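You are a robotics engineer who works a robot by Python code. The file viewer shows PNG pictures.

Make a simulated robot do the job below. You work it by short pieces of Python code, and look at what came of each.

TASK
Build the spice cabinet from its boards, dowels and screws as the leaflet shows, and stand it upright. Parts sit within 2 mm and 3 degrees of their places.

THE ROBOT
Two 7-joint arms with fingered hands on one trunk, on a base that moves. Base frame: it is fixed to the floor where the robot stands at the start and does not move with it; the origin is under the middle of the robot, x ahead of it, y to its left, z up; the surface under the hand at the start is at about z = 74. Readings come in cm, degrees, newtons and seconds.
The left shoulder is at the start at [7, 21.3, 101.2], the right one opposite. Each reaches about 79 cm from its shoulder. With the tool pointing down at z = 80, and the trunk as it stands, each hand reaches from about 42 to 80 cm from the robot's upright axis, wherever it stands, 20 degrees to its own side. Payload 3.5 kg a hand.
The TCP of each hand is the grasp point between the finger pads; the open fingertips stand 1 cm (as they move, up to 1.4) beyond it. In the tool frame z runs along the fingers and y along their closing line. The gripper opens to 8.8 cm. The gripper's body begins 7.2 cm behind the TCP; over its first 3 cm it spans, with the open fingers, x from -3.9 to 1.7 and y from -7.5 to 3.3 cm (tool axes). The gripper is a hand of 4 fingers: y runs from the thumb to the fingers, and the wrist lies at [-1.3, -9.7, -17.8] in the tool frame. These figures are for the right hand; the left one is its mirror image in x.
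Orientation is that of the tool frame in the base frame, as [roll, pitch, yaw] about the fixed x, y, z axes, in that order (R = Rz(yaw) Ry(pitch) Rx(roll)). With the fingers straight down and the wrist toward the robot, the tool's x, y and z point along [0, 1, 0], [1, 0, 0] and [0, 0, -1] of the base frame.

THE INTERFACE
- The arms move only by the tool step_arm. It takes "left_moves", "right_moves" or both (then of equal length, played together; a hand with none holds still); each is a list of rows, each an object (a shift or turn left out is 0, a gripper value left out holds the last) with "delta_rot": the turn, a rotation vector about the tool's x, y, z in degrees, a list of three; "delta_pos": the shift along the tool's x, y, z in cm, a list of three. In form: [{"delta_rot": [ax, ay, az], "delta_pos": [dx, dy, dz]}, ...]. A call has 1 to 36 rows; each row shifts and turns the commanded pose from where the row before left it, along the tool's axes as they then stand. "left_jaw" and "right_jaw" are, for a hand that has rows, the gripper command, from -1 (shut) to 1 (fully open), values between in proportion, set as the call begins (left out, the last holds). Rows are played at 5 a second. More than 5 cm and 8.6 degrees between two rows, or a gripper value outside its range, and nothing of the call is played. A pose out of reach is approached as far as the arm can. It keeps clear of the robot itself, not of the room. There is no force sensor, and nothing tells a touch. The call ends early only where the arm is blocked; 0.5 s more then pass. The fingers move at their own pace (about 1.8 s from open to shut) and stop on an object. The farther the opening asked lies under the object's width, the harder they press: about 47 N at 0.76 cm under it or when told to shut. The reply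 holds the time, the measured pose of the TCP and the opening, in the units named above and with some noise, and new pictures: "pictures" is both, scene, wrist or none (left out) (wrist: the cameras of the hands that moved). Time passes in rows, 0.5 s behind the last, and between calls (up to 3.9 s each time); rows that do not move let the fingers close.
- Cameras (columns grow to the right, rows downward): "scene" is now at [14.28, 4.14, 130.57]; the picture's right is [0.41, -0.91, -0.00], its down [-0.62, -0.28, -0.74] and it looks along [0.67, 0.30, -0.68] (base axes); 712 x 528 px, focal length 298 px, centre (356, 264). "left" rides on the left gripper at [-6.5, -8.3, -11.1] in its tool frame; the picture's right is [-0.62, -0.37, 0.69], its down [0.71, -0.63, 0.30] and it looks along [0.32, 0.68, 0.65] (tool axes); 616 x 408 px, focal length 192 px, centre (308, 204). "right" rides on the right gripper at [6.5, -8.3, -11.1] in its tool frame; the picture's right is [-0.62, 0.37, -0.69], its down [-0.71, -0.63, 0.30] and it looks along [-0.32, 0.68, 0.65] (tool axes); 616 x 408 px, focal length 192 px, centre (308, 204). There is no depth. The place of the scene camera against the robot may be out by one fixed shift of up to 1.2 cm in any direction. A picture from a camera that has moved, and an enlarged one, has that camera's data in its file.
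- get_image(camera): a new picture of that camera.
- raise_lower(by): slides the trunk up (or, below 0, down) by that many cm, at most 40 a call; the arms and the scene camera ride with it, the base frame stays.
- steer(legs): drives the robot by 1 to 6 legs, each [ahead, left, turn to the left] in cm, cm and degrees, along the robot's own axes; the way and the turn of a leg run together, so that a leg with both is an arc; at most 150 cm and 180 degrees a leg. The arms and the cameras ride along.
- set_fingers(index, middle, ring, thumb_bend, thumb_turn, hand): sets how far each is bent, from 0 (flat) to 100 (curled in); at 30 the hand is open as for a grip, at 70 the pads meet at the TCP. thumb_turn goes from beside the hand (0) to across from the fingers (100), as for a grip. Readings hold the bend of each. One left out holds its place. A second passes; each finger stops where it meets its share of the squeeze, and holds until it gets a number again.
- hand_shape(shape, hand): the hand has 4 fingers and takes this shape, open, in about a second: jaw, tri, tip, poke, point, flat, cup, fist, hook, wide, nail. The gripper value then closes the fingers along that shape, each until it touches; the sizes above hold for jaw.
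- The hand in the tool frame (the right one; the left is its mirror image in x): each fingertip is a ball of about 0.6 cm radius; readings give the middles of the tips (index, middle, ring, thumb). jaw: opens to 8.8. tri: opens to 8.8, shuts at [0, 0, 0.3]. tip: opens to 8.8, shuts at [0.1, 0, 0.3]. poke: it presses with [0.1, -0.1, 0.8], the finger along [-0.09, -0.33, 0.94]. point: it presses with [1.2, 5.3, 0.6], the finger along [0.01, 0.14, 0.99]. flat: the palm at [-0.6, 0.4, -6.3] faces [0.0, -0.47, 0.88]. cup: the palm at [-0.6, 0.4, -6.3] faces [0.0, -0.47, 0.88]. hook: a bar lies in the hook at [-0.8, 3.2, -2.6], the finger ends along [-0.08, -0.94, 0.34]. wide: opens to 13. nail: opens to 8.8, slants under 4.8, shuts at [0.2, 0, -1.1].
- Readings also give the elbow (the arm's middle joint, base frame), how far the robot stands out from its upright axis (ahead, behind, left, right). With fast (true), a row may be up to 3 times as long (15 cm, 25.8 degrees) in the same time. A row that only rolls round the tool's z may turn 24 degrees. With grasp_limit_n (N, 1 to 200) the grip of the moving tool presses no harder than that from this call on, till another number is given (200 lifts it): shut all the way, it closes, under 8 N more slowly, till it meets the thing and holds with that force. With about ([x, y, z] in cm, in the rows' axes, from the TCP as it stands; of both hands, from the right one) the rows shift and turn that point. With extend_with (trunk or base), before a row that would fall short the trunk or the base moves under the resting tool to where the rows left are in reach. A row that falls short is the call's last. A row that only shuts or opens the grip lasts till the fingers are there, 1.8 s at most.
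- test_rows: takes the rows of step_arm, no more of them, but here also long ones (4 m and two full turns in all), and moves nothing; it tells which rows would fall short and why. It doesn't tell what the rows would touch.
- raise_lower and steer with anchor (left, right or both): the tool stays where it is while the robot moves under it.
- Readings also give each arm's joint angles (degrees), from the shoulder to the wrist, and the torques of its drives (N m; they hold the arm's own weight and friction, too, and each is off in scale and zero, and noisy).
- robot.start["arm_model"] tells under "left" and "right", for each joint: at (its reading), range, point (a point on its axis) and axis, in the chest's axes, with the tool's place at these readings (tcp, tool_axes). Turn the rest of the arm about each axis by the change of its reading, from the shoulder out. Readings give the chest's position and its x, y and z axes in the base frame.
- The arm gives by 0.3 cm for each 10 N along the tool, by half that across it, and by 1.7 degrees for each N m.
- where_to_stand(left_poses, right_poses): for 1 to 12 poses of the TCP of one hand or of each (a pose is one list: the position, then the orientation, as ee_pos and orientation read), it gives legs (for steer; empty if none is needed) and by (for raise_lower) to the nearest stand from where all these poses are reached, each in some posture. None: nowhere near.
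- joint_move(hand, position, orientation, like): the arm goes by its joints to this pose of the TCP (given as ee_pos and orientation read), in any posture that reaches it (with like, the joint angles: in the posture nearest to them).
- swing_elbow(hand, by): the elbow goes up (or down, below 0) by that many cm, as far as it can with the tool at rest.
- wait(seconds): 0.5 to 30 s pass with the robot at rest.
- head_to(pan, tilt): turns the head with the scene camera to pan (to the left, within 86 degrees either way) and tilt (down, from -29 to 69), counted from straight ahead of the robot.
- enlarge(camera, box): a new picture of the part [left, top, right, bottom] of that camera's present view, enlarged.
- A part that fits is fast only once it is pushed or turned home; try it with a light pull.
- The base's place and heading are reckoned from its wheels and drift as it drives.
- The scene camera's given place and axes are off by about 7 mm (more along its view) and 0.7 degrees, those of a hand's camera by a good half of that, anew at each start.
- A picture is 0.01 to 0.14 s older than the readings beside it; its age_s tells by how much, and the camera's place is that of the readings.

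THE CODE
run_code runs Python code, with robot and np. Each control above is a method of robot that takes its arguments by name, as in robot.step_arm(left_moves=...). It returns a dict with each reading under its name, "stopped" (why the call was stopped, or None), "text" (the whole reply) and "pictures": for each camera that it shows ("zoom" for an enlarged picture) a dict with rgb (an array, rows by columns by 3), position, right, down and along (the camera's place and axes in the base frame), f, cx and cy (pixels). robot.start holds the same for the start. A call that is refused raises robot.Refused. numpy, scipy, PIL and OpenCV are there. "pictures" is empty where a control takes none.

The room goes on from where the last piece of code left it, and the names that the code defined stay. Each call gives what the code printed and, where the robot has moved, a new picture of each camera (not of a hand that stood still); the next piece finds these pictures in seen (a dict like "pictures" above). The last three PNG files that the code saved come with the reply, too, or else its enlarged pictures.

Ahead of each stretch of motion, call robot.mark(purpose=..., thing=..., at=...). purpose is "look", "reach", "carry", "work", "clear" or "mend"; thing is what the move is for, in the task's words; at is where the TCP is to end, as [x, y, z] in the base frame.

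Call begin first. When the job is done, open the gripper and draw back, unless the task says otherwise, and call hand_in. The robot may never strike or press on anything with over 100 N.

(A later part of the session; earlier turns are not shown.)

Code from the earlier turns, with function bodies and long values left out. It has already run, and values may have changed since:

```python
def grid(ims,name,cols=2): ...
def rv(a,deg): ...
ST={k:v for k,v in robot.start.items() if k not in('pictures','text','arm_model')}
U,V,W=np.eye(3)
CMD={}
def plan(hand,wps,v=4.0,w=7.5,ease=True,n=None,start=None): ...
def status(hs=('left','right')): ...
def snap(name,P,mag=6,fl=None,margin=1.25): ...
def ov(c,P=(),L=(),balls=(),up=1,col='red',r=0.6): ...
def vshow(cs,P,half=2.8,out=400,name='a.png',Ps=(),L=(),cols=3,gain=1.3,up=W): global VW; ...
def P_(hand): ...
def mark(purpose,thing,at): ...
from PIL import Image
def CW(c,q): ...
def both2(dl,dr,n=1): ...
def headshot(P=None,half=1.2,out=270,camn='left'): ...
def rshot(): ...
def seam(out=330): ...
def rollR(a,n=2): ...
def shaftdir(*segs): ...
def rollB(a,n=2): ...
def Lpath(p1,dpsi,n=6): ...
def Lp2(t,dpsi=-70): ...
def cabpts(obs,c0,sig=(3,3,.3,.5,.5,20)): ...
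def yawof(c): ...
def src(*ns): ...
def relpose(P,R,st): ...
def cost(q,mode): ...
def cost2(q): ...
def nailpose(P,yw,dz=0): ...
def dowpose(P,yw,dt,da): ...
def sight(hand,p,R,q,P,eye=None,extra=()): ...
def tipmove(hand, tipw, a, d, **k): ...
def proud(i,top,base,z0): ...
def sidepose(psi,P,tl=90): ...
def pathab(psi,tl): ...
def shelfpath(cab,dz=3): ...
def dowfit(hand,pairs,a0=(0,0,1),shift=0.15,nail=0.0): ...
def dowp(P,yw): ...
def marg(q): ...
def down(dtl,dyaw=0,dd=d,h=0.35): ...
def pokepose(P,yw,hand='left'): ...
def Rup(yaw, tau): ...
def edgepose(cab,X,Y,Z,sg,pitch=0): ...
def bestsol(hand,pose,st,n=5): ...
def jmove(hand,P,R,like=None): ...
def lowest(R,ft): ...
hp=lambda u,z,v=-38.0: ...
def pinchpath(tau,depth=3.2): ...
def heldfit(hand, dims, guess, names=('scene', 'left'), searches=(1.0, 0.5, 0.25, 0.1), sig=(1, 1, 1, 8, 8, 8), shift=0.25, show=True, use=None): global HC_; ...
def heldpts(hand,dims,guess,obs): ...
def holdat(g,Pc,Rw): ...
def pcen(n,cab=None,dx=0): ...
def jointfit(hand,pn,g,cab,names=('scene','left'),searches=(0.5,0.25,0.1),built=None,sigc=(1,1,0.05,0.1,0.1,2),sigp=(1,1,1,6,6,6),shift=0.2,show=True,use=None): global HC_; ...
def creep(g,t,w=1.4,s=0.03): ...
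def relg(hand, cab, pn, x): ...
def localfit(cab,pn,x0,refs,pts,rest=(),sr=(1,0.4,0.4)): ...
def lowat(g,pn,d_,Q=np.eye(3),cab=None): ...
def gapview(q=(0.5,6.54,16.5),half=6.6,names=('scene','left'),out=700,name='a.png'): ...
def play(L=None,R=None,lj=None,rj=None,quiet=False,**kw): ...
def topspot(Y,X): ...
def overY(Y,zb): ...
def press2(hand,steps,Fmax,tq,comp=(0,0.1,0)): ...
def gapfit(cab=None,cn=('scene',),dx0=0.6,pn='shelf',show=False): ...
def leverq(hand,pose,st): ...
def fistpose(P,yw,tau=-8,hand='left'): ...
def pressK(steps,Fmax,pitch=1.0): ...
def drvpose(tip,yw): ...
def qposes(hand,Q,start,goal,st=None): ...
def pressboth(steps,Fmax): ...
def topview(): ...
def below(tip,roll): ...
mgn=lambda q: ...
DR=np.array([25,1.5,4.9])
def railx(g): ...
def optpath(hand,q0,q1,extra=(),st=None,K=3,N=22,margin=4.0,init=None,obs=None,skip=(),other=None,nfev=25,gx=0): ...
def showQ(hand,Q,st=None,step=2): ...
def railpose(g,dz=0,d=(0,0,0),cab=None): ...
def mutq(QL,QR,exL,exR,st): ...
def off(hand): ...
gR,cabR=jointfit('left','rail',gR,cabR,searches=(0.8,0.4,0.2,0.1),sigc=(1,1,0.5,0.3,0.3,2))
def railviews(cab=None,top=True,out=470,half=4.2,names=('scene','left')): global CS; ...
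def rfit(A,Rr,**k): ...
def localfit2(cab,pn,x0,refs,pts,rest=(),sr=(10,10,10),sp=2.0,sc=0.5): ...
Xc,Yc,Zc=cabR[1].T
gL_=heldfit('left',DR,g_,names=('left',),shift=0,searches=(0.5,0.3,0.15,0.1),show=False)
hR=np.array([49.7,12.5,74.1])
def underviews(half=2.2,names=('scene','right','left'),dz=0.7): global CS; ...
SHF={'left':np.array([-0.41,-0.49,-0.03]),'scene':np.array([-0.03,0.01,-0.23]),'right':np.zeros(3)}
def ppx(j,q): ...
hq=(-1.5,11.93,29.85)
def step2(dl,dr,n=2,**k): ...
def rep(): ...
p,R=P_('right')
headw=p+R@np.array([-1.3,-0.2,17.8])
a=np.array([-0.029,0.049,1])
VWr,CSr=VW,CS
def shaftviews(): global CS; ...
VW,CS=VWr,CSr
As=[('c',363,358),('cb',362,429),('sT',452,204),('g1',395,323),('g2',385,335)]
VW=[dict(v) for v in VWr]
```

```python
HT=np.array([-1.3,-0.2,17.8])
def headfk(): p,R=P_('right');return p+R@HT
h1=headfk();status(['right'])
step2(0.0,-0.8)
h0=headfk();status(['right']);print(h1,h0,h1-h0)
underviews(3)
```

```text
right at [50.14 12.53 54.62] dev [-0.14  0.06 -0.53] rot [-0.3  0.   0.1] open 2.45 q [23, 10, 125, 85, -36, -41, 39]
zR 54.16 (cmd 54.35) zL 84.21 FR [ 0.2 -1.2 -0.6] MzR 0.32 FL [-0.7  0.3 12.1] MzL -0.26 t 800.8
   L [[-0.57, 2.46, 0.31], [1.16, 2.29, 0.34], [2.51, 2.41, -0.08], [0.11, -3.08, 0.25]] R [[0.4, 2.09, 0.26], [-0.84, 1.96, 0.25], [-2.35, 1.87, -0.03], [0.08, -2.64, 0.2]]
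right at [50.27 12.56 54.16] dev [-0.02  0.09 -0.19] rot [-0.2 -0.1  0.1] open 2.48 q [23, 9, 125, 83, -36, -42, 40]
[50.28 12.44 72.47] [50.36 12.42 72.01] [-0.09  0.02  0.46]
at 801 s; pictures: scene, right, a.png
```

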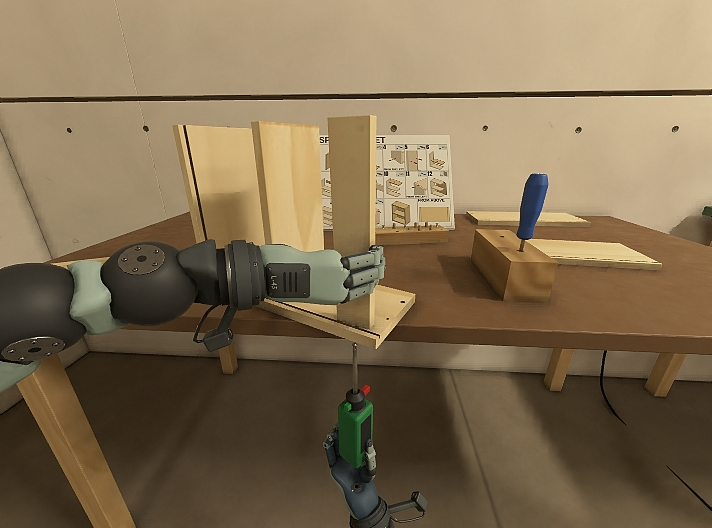

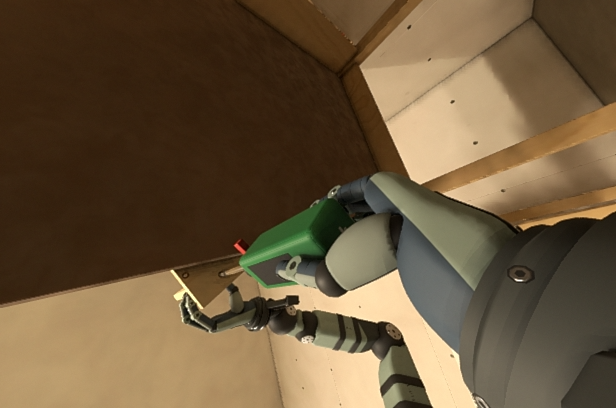

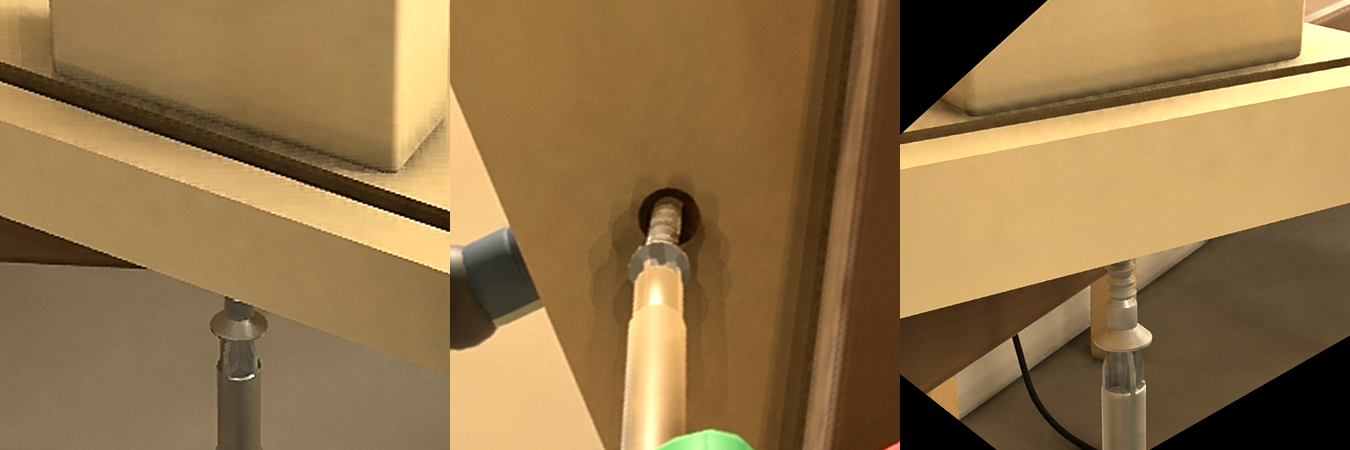

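```python
p,R=CMD['right'];d=np.array([0.2,-0.17,0])
play(R=[(p+d,R),(p+d+W*0.35,R),(p+d+W*0.7,R)],quiet=True);rep()
underviews(3)
```

```text
zR 54.64 (cmd 55.05) zL 84.21 FR [-0.7 -1.1 -7.1] MzR -0.04 FL [-0.2 -0.4 12.3] MzL -0.22 t 801.5
   L [[-0.57, 2.46, 0.31], [1.16, 2.29, 0.34], [2.51, 2.41, -0.08], [0.11, -3.08, 0.25]] R [[0.4, 2.09, 0.26], [-0.84, 1.96, 0.25], [-2.28, 1.94, -0.08], [0.08, -2.79, 0.19]]
at 802 s; pictures: scene, right, a.png
```

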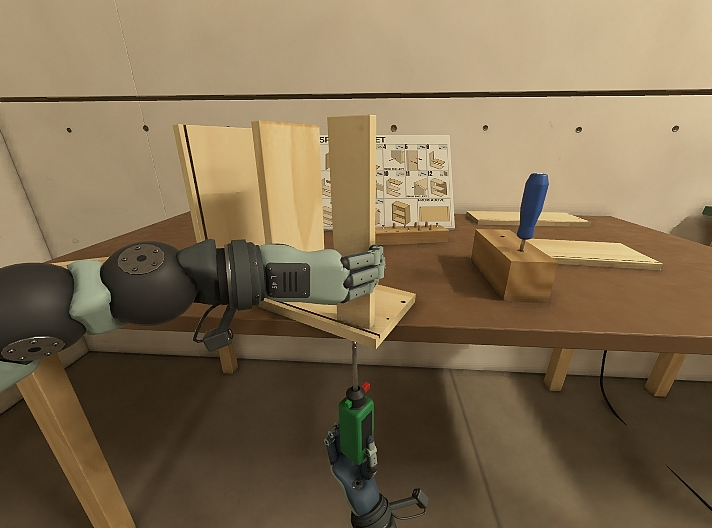

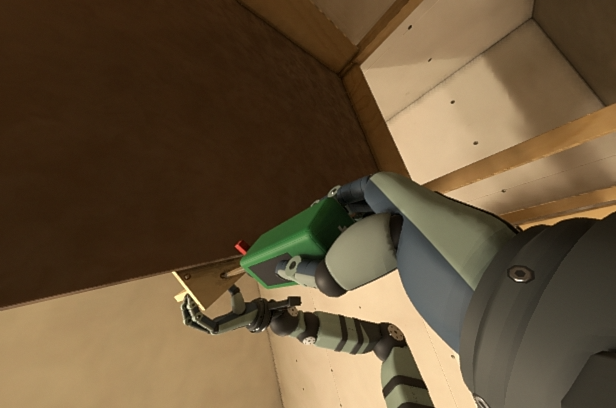

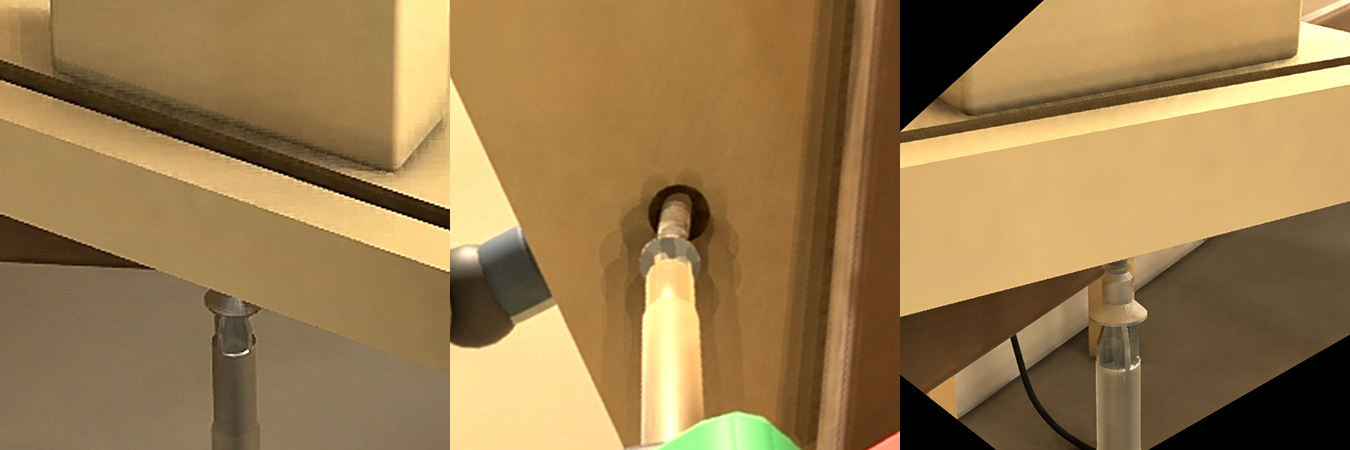

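```python
step2(0.3,-1.4)
underviews(3,dz=1.5)
print([ppx(j,hq).round(0) for j in (0,2)])
```

```text
zR 53.51 (cmd 53.65) zL 84.23 FR [ 0.3 -1.3 -0.4] MzR 0.43 FL [-0.6  0.6  7.5] MzL -0.18 t 802.3
   L [[-0.57, 2.46, 0.31], [1.16, 2.29, 0.34], [2.41, 2.41, -0.13], [-0.05, -3.1, 0.16]] R [[0.4, 2.09, 0.26], [-0.84, 1.96, 0.25], [-2.28, 1.94, -0.08], [0.08, -2.79, 0.19]]
[array([246., 147.]), array([1123.,  129.])]
at 802 s; pictures: scene, right, a.png
```

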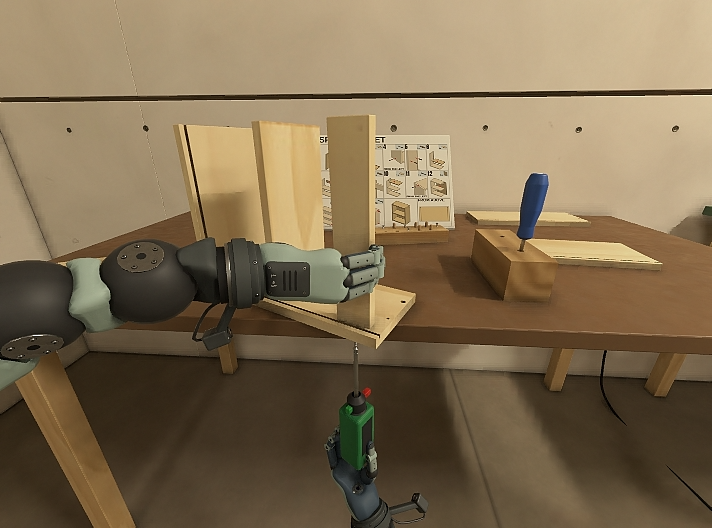

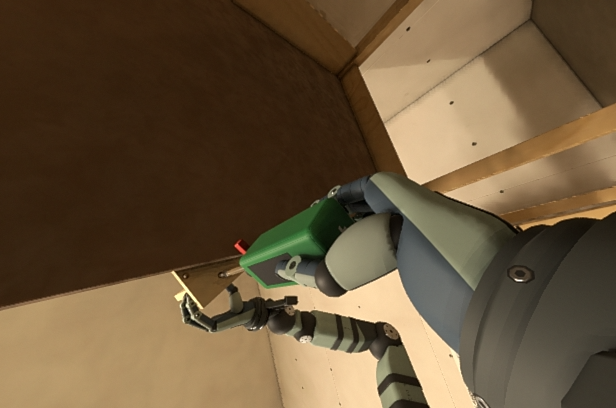

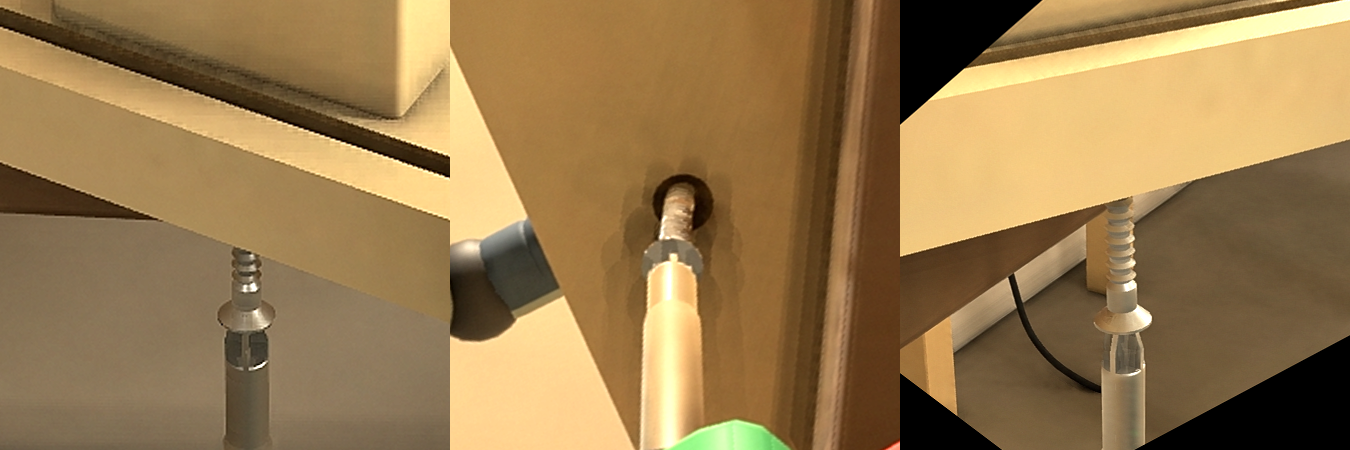

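```python
p,R=CMD['left'];pm=P_('left')[0];print(pm-p)
piv=CW(cabR,(9,11.93,29.85))+[0.3,0.55,0]
Q=rv(Zc,-0.85)@rv(W,-1.0)
print('foot shift',cabR[1].T@(Q@(-W*9)+W*9))
b=(piv+Q@(p-piv)+W*0.42,Q@R)
play(L=[(p+W*0.45,R),(p+W*0.7,R),(b[0]+W*0.3,b[1]),(b[0]+W*0.25,b[1]),(b[0]-W*0.1,b[1])],lj=-1,grasp_limit_n=14,quiet=True);rep()
railviews()
```

```text
[-0.34 -0.08  0.44]
foot shift [ 0.    0.13 -0.  ]
zR 53.51 (cmd 53.65) zL 84.40 FR [ 0.1 -1.5 -0.5] MzR 0.38 FL [-0.3 -1.4  5.3] MzL -0.12 t 803.8
   L [[-0.57, 2.58, 0.31], [0.98, 2.45, 0.31], [2.33, 2.57, 0.05], [-0.15, -3.08, 0.29]] R [[0.4, 2.09, 0.26], [-0.84, 1.96, 0.25], [-2.28, 1.94, -0.08], [0.08, -2.79, 0.19]]
at 804 s; pictures: scene, left, a.png
```

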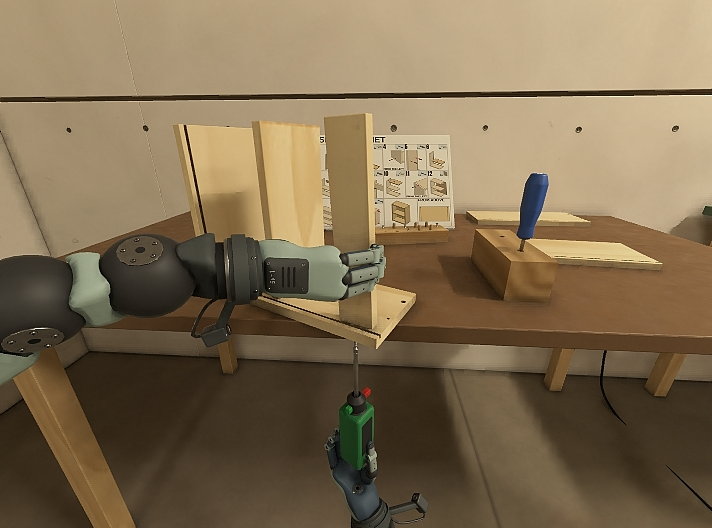

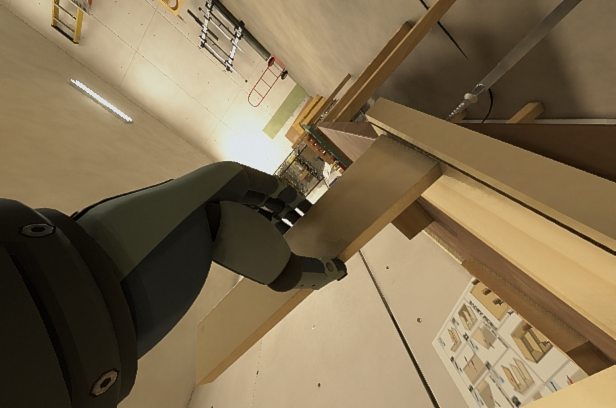

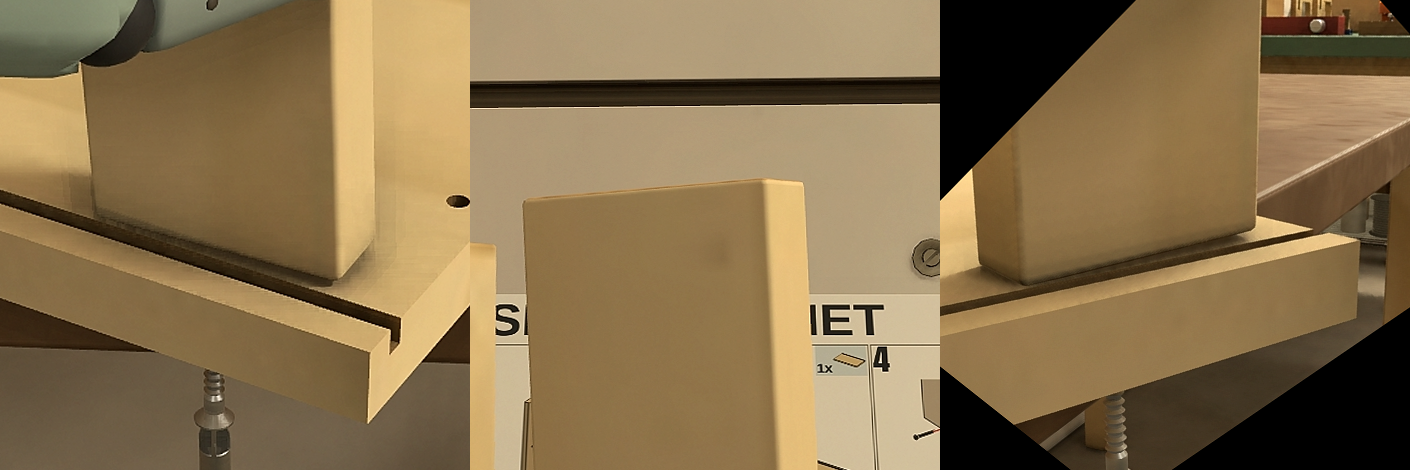

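```python
As=[('c',369,353),('cb',368,424),('sT',458,201),('g1',401,318),('g2',391,330)]
x=rfit(As+[('c',1359,239),('cb',1357,318)],
       [('lbr',337,279),('lbl',96,213),('lfr',375,237),('tbl',523,200),('tbr',764,179),('tfr',803,183),('lbr',1255,229),('lbl',1025,285),('lfl',981,267)],rest=[((0,11.93,27.4),0)])
print(ST['left_fingertips'],ST['left_opening'])
```

```text
low [ 0.09 -0.07  0.31] rot [0.76 2.13 1.59] sd [0.01 0.04 0.03 0.59 0.25 0.44] max 1.3 cost 4.4 {'left': [-0.61, -0.4, -0.03], 'scene': [-0.19, 0.06, -0.2]}
[[-0.57, 2.58, 0.31], [0.98, 2.45, 0.31], [2.33, 2.57, 0.05], [-0.15, -3.08, 0.29]] 3.93
at 804 s; pictures: none, as the robot has not moved
```

```python
gR=relg('left',cabR,'rail',x)
p,R=CMD['left']
a=lowat(gR,'rail',(0.55,0.0,-0.02),cab=cabR);b=lowat(gR,'rail',(0.1,0.0,-0.02),cab=cabR)
play(L=[(p+W*0.4,R),a,a,b],quiet=True);rep()
railviews()
```

```text
zR 53.50 (cmd 53.65) zL 84.37 FR [ 0.1 -1.5 -0.6] MzR 0.37 FL [-0.7 -2.3  3.8] MzL -0.12 t 805.1
   L [[-0.51, 2.58, 0.41], [0.99, 2.68, 0.43], [2.36, 2.54, -0.03], [-0.15, -3.08, 0.29]] R [[0.4, 2.09, 0.26], [-0.84, 1.96, 0.25], [-2.28, 1.94, -0.08], [-0.12, -2.69, 0.2]]
at 805 s; pictures: scene, a.png
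```

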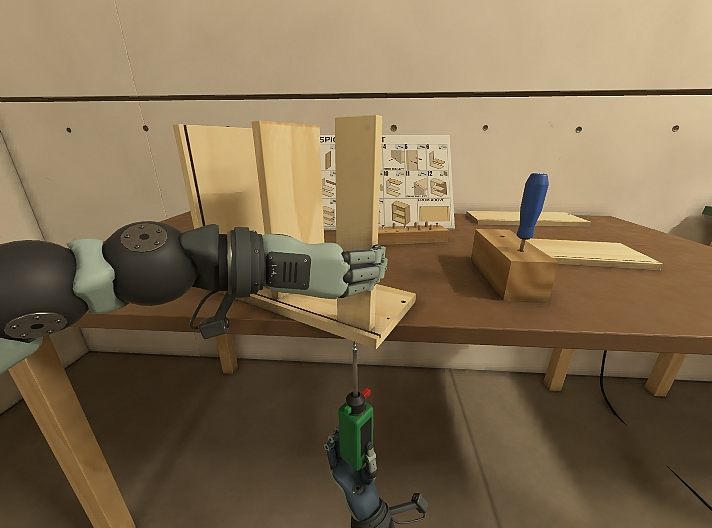

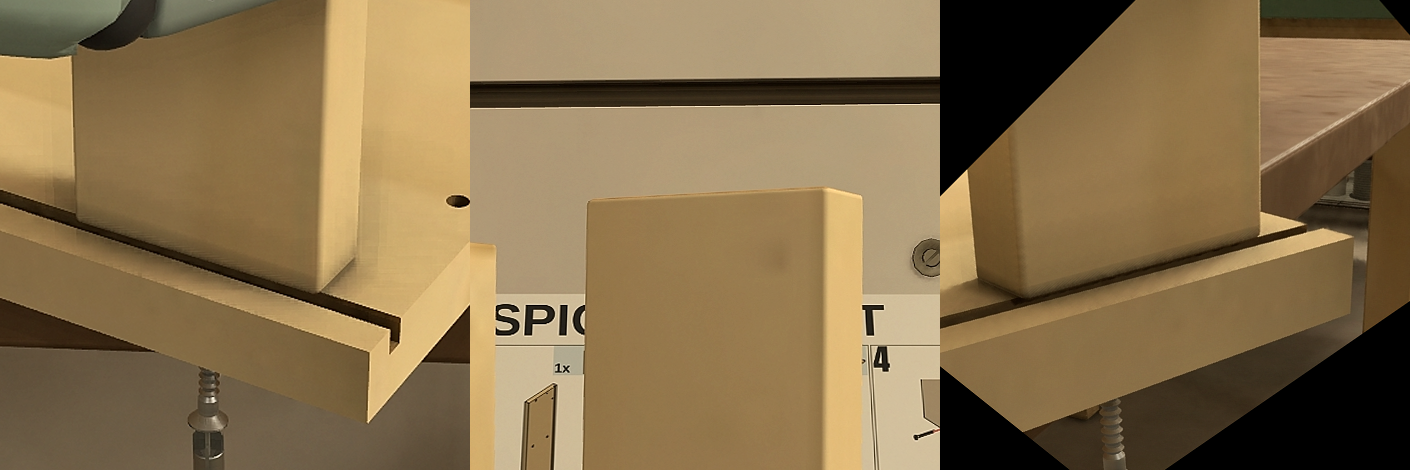

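```python
x=rfit(As+[('c',1354,237),('cb',1351,315)],
       [('lbr',317,292),('lbl',78,217),('lfr',357,254),('tbl',588,200),('tbr',827,186),('tfr',863,197),('lbr',1259,234),('lbl',1022,299),('lfl',978,280)],rest=[((0,11.93,27.4),0)])
```

```text
low [0.03 0.32 0.17] rot [-0.    0.73 -2.64] sd [0.01 0.04 0.03 0.6  0.25 0.46] max 1.2 cost 5.8 {'left': [-0.62, -0.61, -0.09], 'scene': [-0.16, 0.06, -0.22]}
at 805 s; pictures: none, as the robot has not moved
```

```python
gR=relg('left',cabR,'rail',x)
p,R=CMD['left']
a=lowat(gR,'rail',(0.3,0.03,-0.02),cab=cabR);b=lowat(gR,'rail',(-0.03,0.03,-0.02),cab=cabR)
play(L=[(p+W*0.3,R),a,b],quiet=True);rep()
railviews()
```

```text
zR 53.50 (cmd 53.65) zL 84.37 FR [ 0.1 -1.2 -0.3] MzR 0.29 FL [-2.3  1.   3.9] MzL 0.25 t 806.2
   L [[-0.42, 2.65, 0.29], [0.99, 2.68, 0.43], [2.36, 2.54, -0.03], [-0.15, -3.08, 0.29]] R [[0.4, 2.09, 0.26], [-0.84, 1.96, 0.25], [-2.28, 1.94, -0.08], [-0.12, -2.69, 0.2]]
at 806 s; pictures: scene, a.png
```

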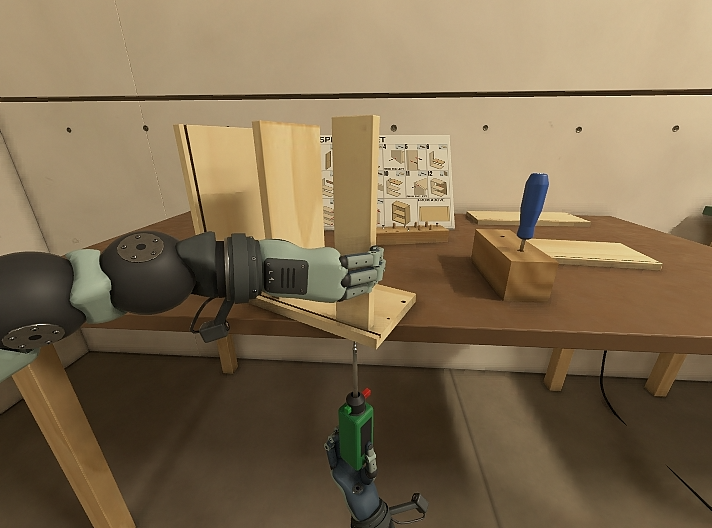

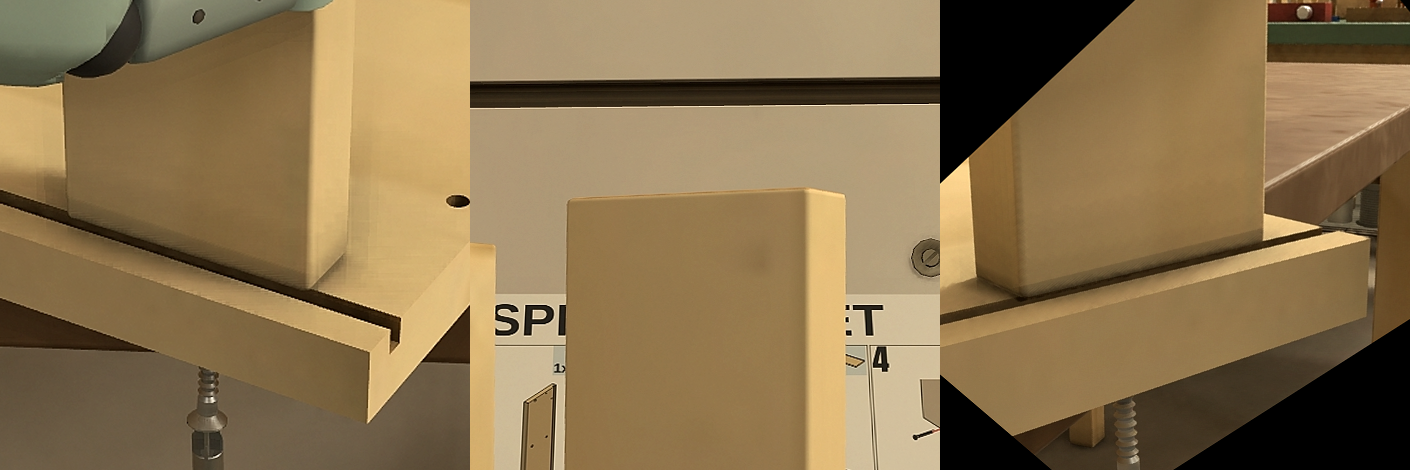

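```python
x=rfit(As+[('c',1370,239),('cb',1368,317)],
       [('lbr',306,290),('lbl',69,215),('lfr',346,252),('tbl',568,200),('tbr',808,187),('tfr',845,195),('lbr',1263,241),('lbl',1021,298),('lfl',977,280)],rest=[((0,11.93,27.4),0)])
status(['left']);gL_=heldfit('left',DR,gL_,names=('left',),shift=0,searches=(1.0,0.5,0.3,0.15,0.1),show=True);print('axis at pinch',gL_[0]-gL_[1][:,0]*gL_[0][0]/gL_[1][0,0],gL_[1].round(3))
```

```text
low [ 0.01  0.28 -0.07] rot [-0.19  0.29 -1.13] sd [0.01 0.04 0.03 0.59 0.25 0.45] max 1.3 cost 4.8 {'left': [-0.33, -0.63, -0.11], 'scene': [-0.19, 0.06, -0.2]}
left at [49.07 12.55 84.37] dev [-0.22 -0.07  0.27] rot [-0.2  0.   0.1] open 4.09 q [127, 47, 95, 106, 23, -16, -149]
fit [49.47 13.11 88.13  2.95  5.88 -4.89] n 75 inl 53 edges 4 sd [0.08 0.14 0.06 0.52 0.34 1.3 ] shift 
in hand [ 3.7  -0.94 -0.17] [-5.3 -6.2  0.5]
axis at pinch [ 0.   -0.94 -0.19] [[ 1.    0.01  0.  ]
 [-0.   -0.06  1.  ]
 [ 0.01 -1.   -0.06]]
at 806 s; pictures: a.png
```

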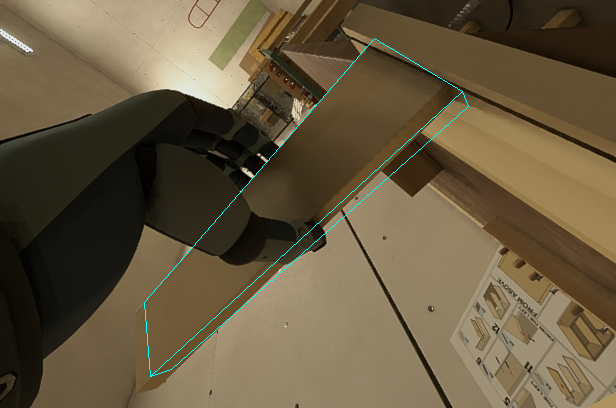

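```python
p,R=CMD['left']
play(L=[(p+W*0.55,R)],quiet=True);rep()
railviews()
```

```text
zR 53.48 (cmd 53.65) zL 84.50 FR [ 0.3 -0.8 -0.6] MzR 0.07 FL [-1.8  1.5 -1.4] MzL 0.27 t 806.9
   L [[-0.5, 2.57, 0.45], [0.99, 2.68, 0.43], [2.48, 2.54, -0.03], [0.13, -3.11, 0.4]] R [[0.4, 2.09, 0.26], [-0.84, 1.96, 0.25], [-2.28, 1.94, -0.08], [0.04, -2.67, 0.23]]
at 807 s; pictures: scene, a.png
```

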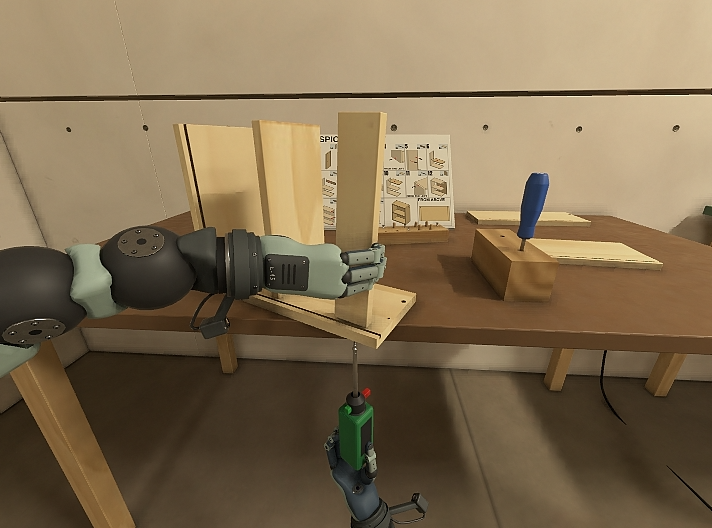

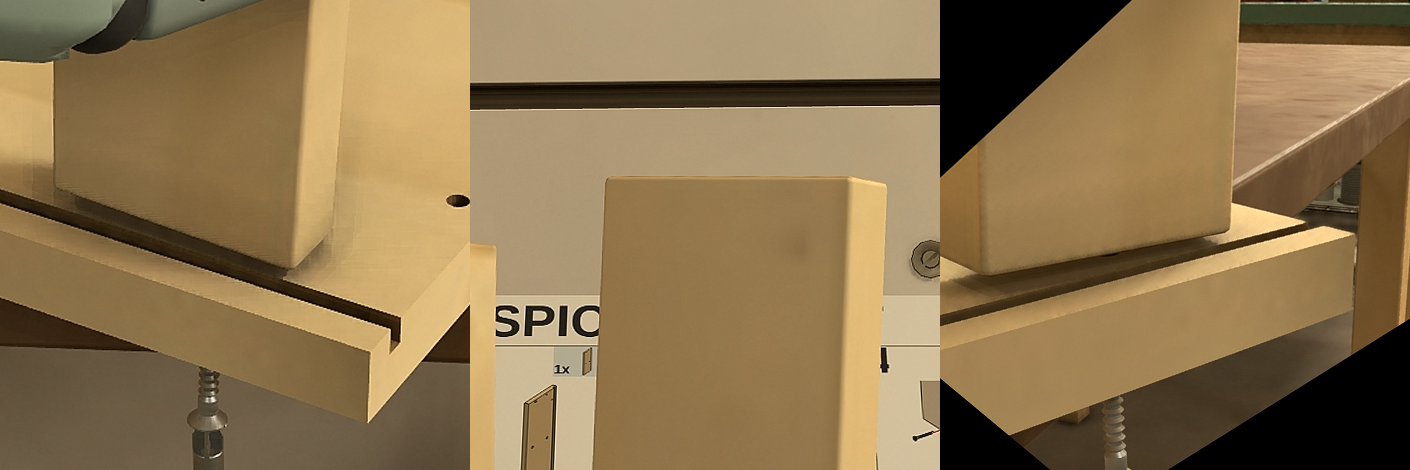

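```python
x=rfit(As+[('c',1357,233),('cb',1354,311)],
       [('lbr',294,267),('lbl',56,185),('lfr',333,229),('tbl',607,177),('tbr',851,176),('tfr',888,185),('lbr',1230,230),('lbl',985,275)])
```

```text
low [ 0.32  0.08 -0.45] rot [ 0.34 -2.48 -0.66] sd [0.04 0.05 0.03 0.64 0.3  0.57] max 1.1 cost 3.8 {'left': [-0.56, -0.55, -0.13], 'scene': [-0.23, 0.06, -0.18]}
at 807 s; pictures: none, as the robot has not moved
```

```python
gR=relg('left',cabR,'rail',x)
a=lowat(gR,'rail',(0.28,0.0,-0.03),cab=cabR);b=lowat(gR,'rail',(-0.15,0.0,-0.03),cab=cabR)
play(L=[a,a,b],quiet=True);rep()
railviews()
```

```text
zR 53.49 (cmd 53.65) zL 84.33 FR [ 0.2 -1.2 -0.5] MzR 0.28 FL [ 1.2 -0.8  0.8] MzL -0.17 t 807.7
   L [[-0.5, 2.57, 0.45], [0.99, 2.68, 0.43], [2.48, 2.54, -0.03], [0.13, -3.11, 0.4]] R [[0.4, 2.09, 0.26], [-0.84, 1.96, 0.25], [-2.28, 1.94, -0.08], [0.04, -2.67, 0.23]]
at 808 s; pictures: scene, left, a.png
```

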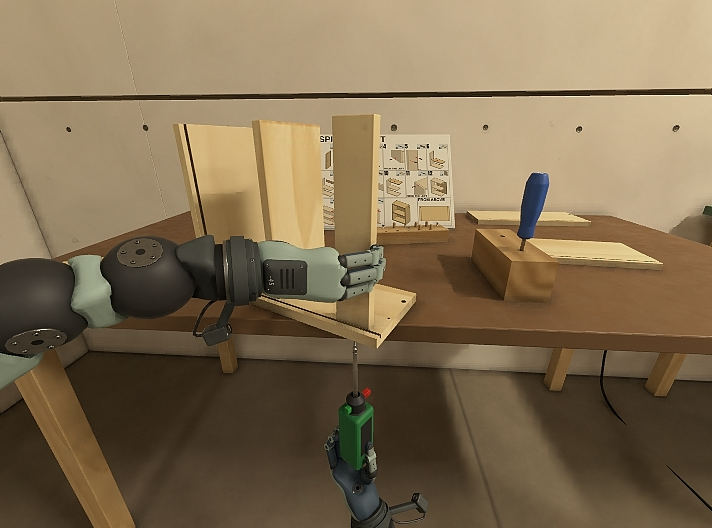

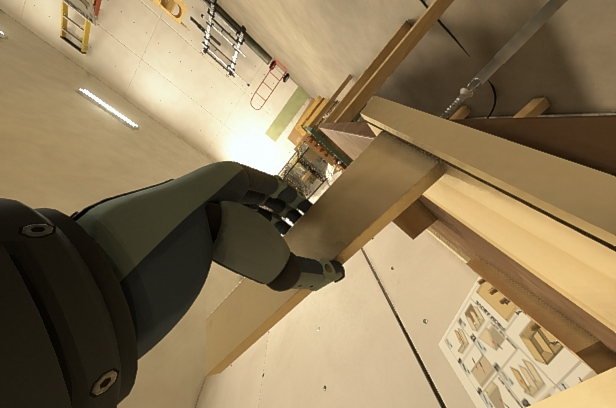

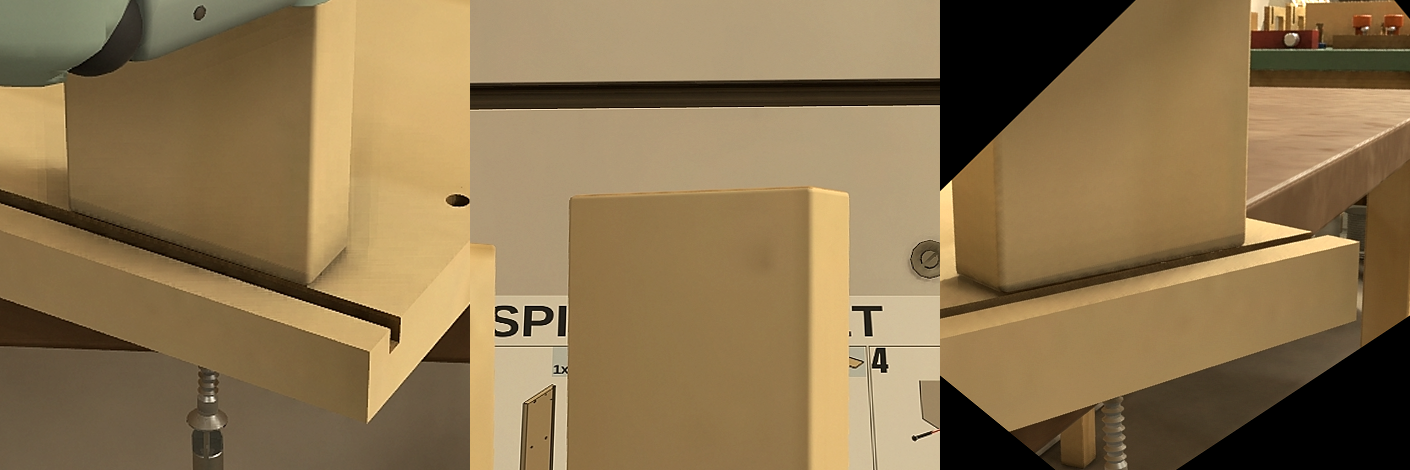

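```python
x=rfit(As+[('c',1360,241),('cb',1357,320)],
       [('lbr',307,286),('lbl',70,209),('lfr',347,246),('tbl',570,197),('tbr',811,186),('tfr',849,193),('lbr',1245,245),('lbl',1003,293),('lfl',958,273)],rest=[((0,11.93,27.4),0)])
p,R=CMD['left'];d=-Yc*(x[1]+0.01)-Zc*(x[2]+0.03)
play(L=[(p+W*0.3+d*0.5,R),(p+W*0.3+d,R),(p+W*0.2+d,R),(p+d,R)],quiet=True);rep()
railviews()
```

```text
low [-0.01  0.1  -0.14] rot [-0.38 -0.28 -0.24] sd [0.01 0.04 0.03 0.59 0.24 0.45] max 1.2 cost 3.2 {'left': [-0.51, -0.6, -0.06], 'scene': [-0.14, 0.05, -0.24]}
zR 53.50 (cmd 53.65) zL 84.29 FR [ 0.  -1.3 -0.5] MzR 0.30 FL [ 1.4 -1.5  2.7] MzL -0.23 t 809.0
   L [[-0.5, 2.57, 0.45], [0.99, 2.68, 0.43], [2.48, 2.54, -0.03], [0.13, -3.11, 0.4]] R [[0.4, 2.09, 0.26], [-0.8, 1.9, 0.29], [-2.36, 1.84, 0.01], [0.22, -2.76, 0.2]]
at 809 s; pictures: scene, a.png
```

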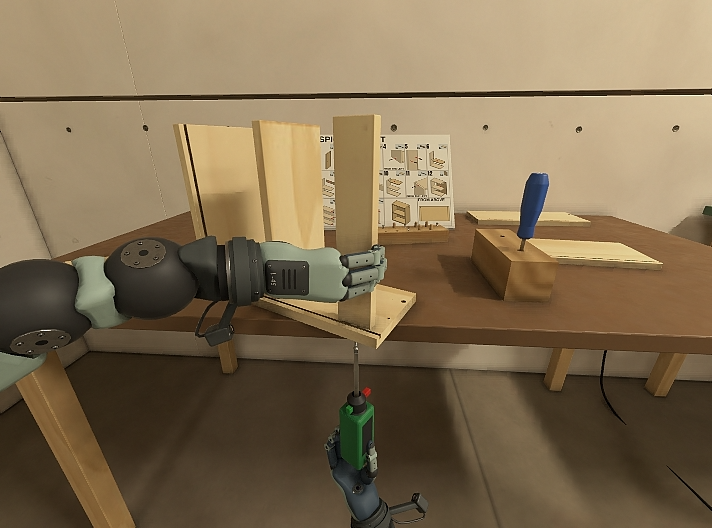

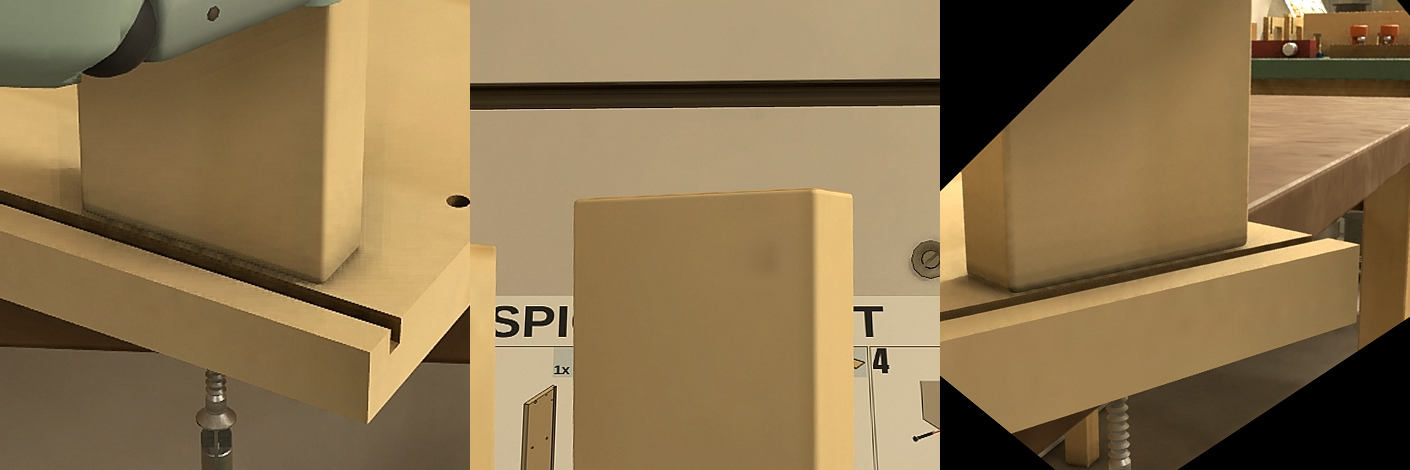

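```python
x=rfit(As+[('c',1359,244),('cb',1357,323)],
       [('lbr',321,283),('lbl',83,209),('lfr',360,244),('tbl',574,200),('tbr',815,188),('tfr',853,196),('lbr',1246,245),('lbl',1011,292),('lfl',968,274)],rest=[((0,11.93,27.4),0)])
SHF['scene']=np.array([-0.16,0.055,-0.22]);SHF['left']=np.array([-0.5,-0.58,-0.06])
underviews(3,dz=1.5)
print([ppx(j,hq).round(0) for j in (0,2)])
```

```text
low [ 0.   -0.05  0.04] rot [-0.02  0.03 -0.04] sd [0.01 0.04 0.03 0.6  0.24 0.45] max 1.1 cost 3.6 {'left': [-0.55, -0.46, 0.04], 'scene': [-0.21, 0.06, -0.18]}
[array([254., 142.]), array([1114.,  128.])]
at 809 s; pictures: a.png
```

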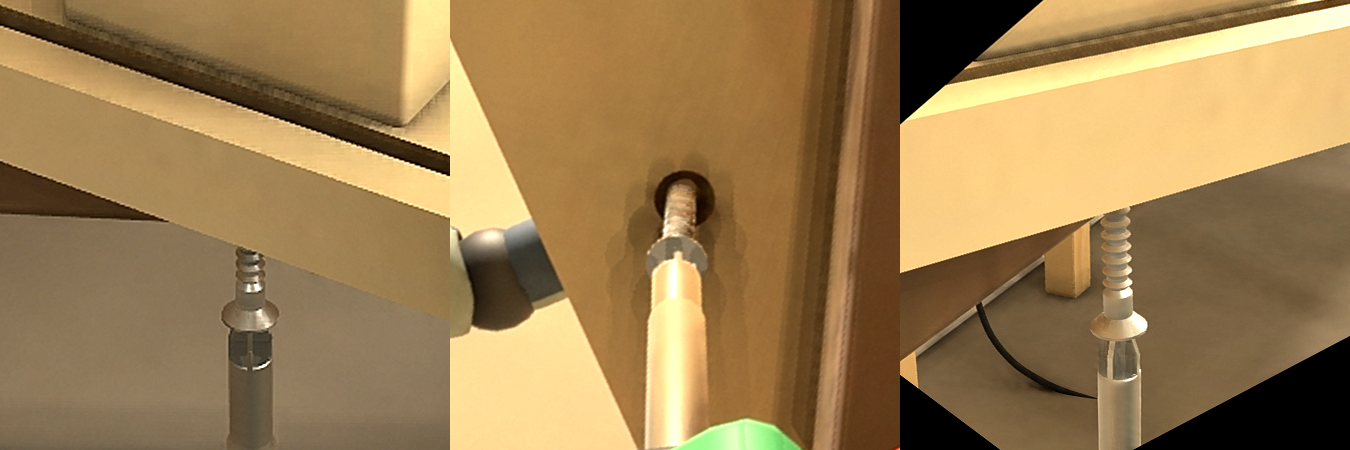

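```python
p,R=CMD['right'];d=np.array([0.13,-0.09,0])
play(R=[(p+d+W*0.3,R),(p+d+W*0.8,R),(p+d+W*1.2,R),(p+d+W*1.5,R)],quiet=True);rep()
underviews(3)
```

```text
zR 54.70 (cmd 55.15) zL 84.28 FR [-0.5 -1.4 -7. ] MzR 0.31 FL [ 0.6 -0.4  3.9] MzL -0.44 t 810.3
   L [[-0.5, 2.57, 0.45], [0.91, 2.59, 0.37], [2.48, 2.54, -0.03], [0.13, -3.11, 0.4]] R [[0.4, 2.09, 0.26], [-0.8, 1.9, 0.29], [-2.36, 1.84, 0.01], [0.22, -2.76, 0.2]]
at 811 s; pictures: scene, right, a.png
```

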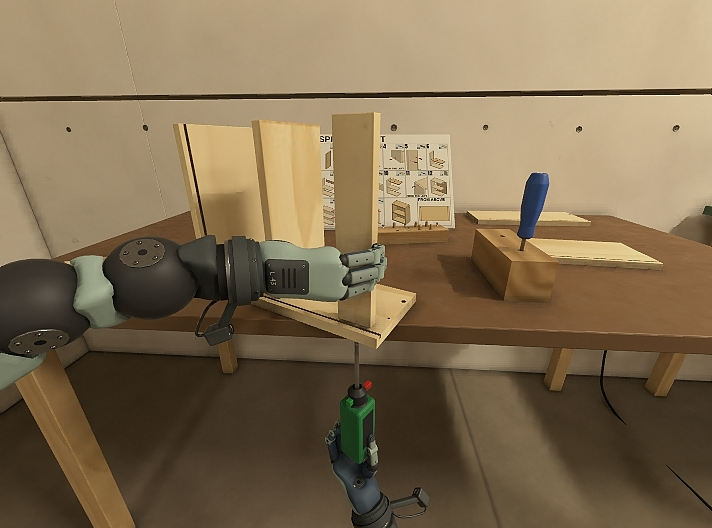

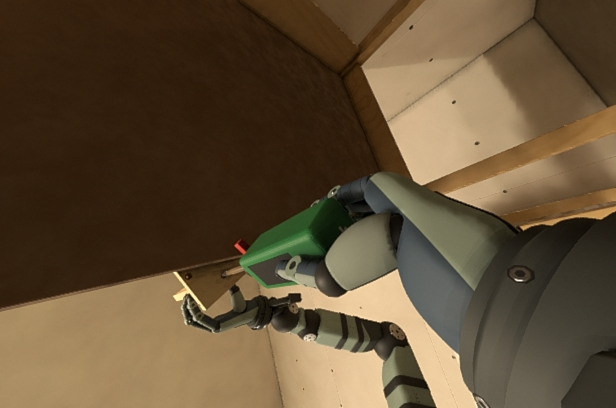

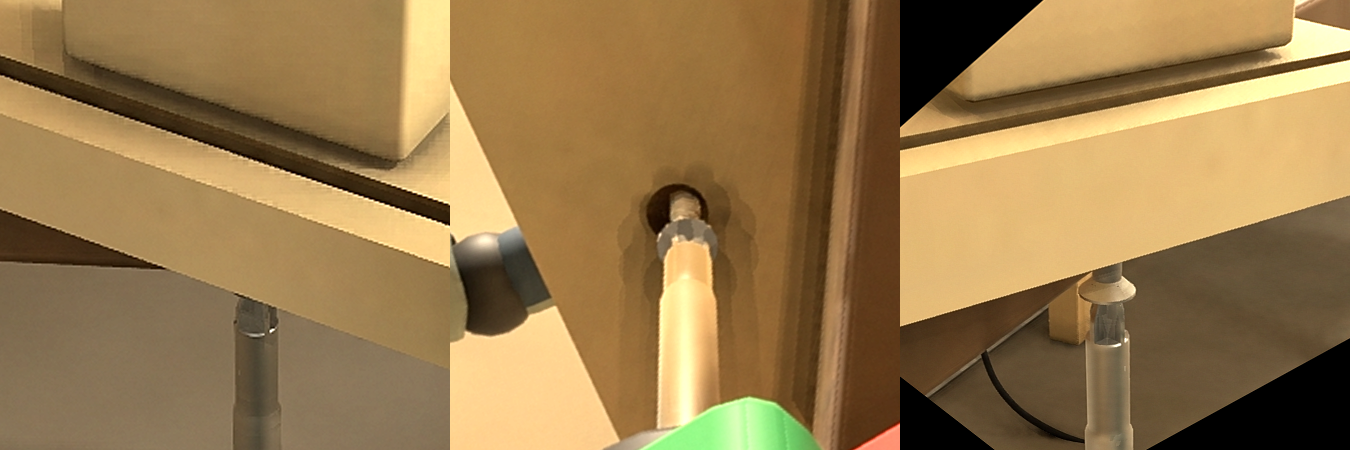

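```python
play(L=plan('left',[CMD['left'][0]-W*0.75],n=3,ease=False),lj=-1,grasp_limit_n=30,quiet=True);rep()
underviews(3)
```

```text
zR 54.57 (cmd 55.15) zL 84.27 FR [ 0.1 -1.6 -9.7] MzR 0.30 FL [ 0.1 -0.1 12.5] MzL -0.22 t 812.5
   L [[-0.5, 2.57, 0.45], [0.94, 2.59, 0.35], [2.4, 2.66, 0.09], [0.07, -3.06, 0.32]] R [[0.47, 1.9, 0.37], [-0.84, 1.99, 0.27], [-2.3, 2.0, -0.02], [-0.43, -2.77, 0.1]]
at 813 s; pictures: scene, left, a.png
```

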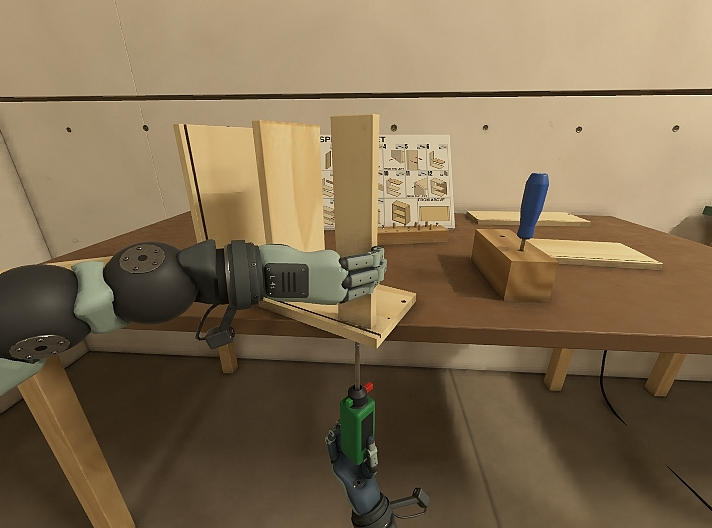

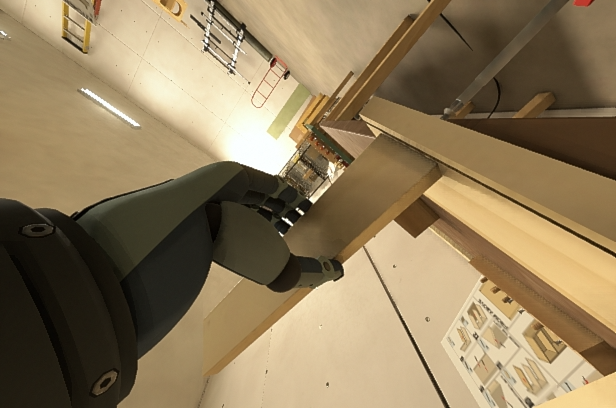

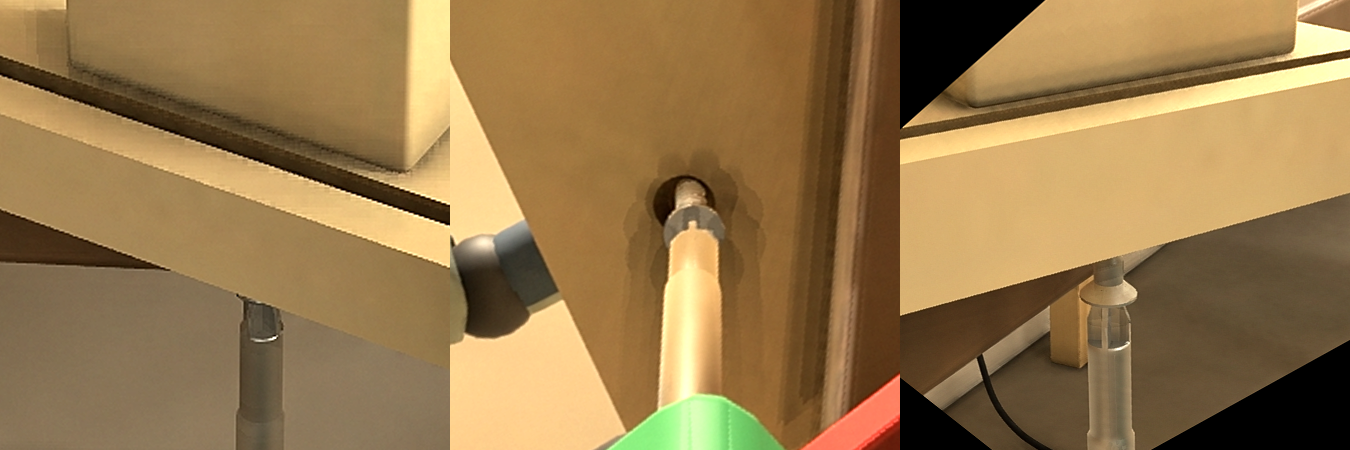

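```python
play(L=plan('left',[CMD['left'][0]-W*0.45],n=2,ease=False),lj=-1,grasp_limit_n=200,quiet=True)
step2(0,0.4,n=2)
underviews(3)
```

```text
zR 54.70 (cmd 55.55) zL 83.83 FR [  1.1  -0.9 -13.2] MzR 0.11 FL [ 0.7 -1.2 15.5] MzL -0.67 t 816.9
   L [[-0.19, 2.45, 0.28], [0.96, 2.49, 0.32], [2.41, 2.5, -0.09], [0.3, -2.99, 0.2]] R [[0.32, 1.88, 0.27], [-0.8, 1.81, 0.22], [-2.28, 1.67, 0.04], [0.09, -2.91, 0.25]]
at 818 s; pictures: scene, left, a.png
```

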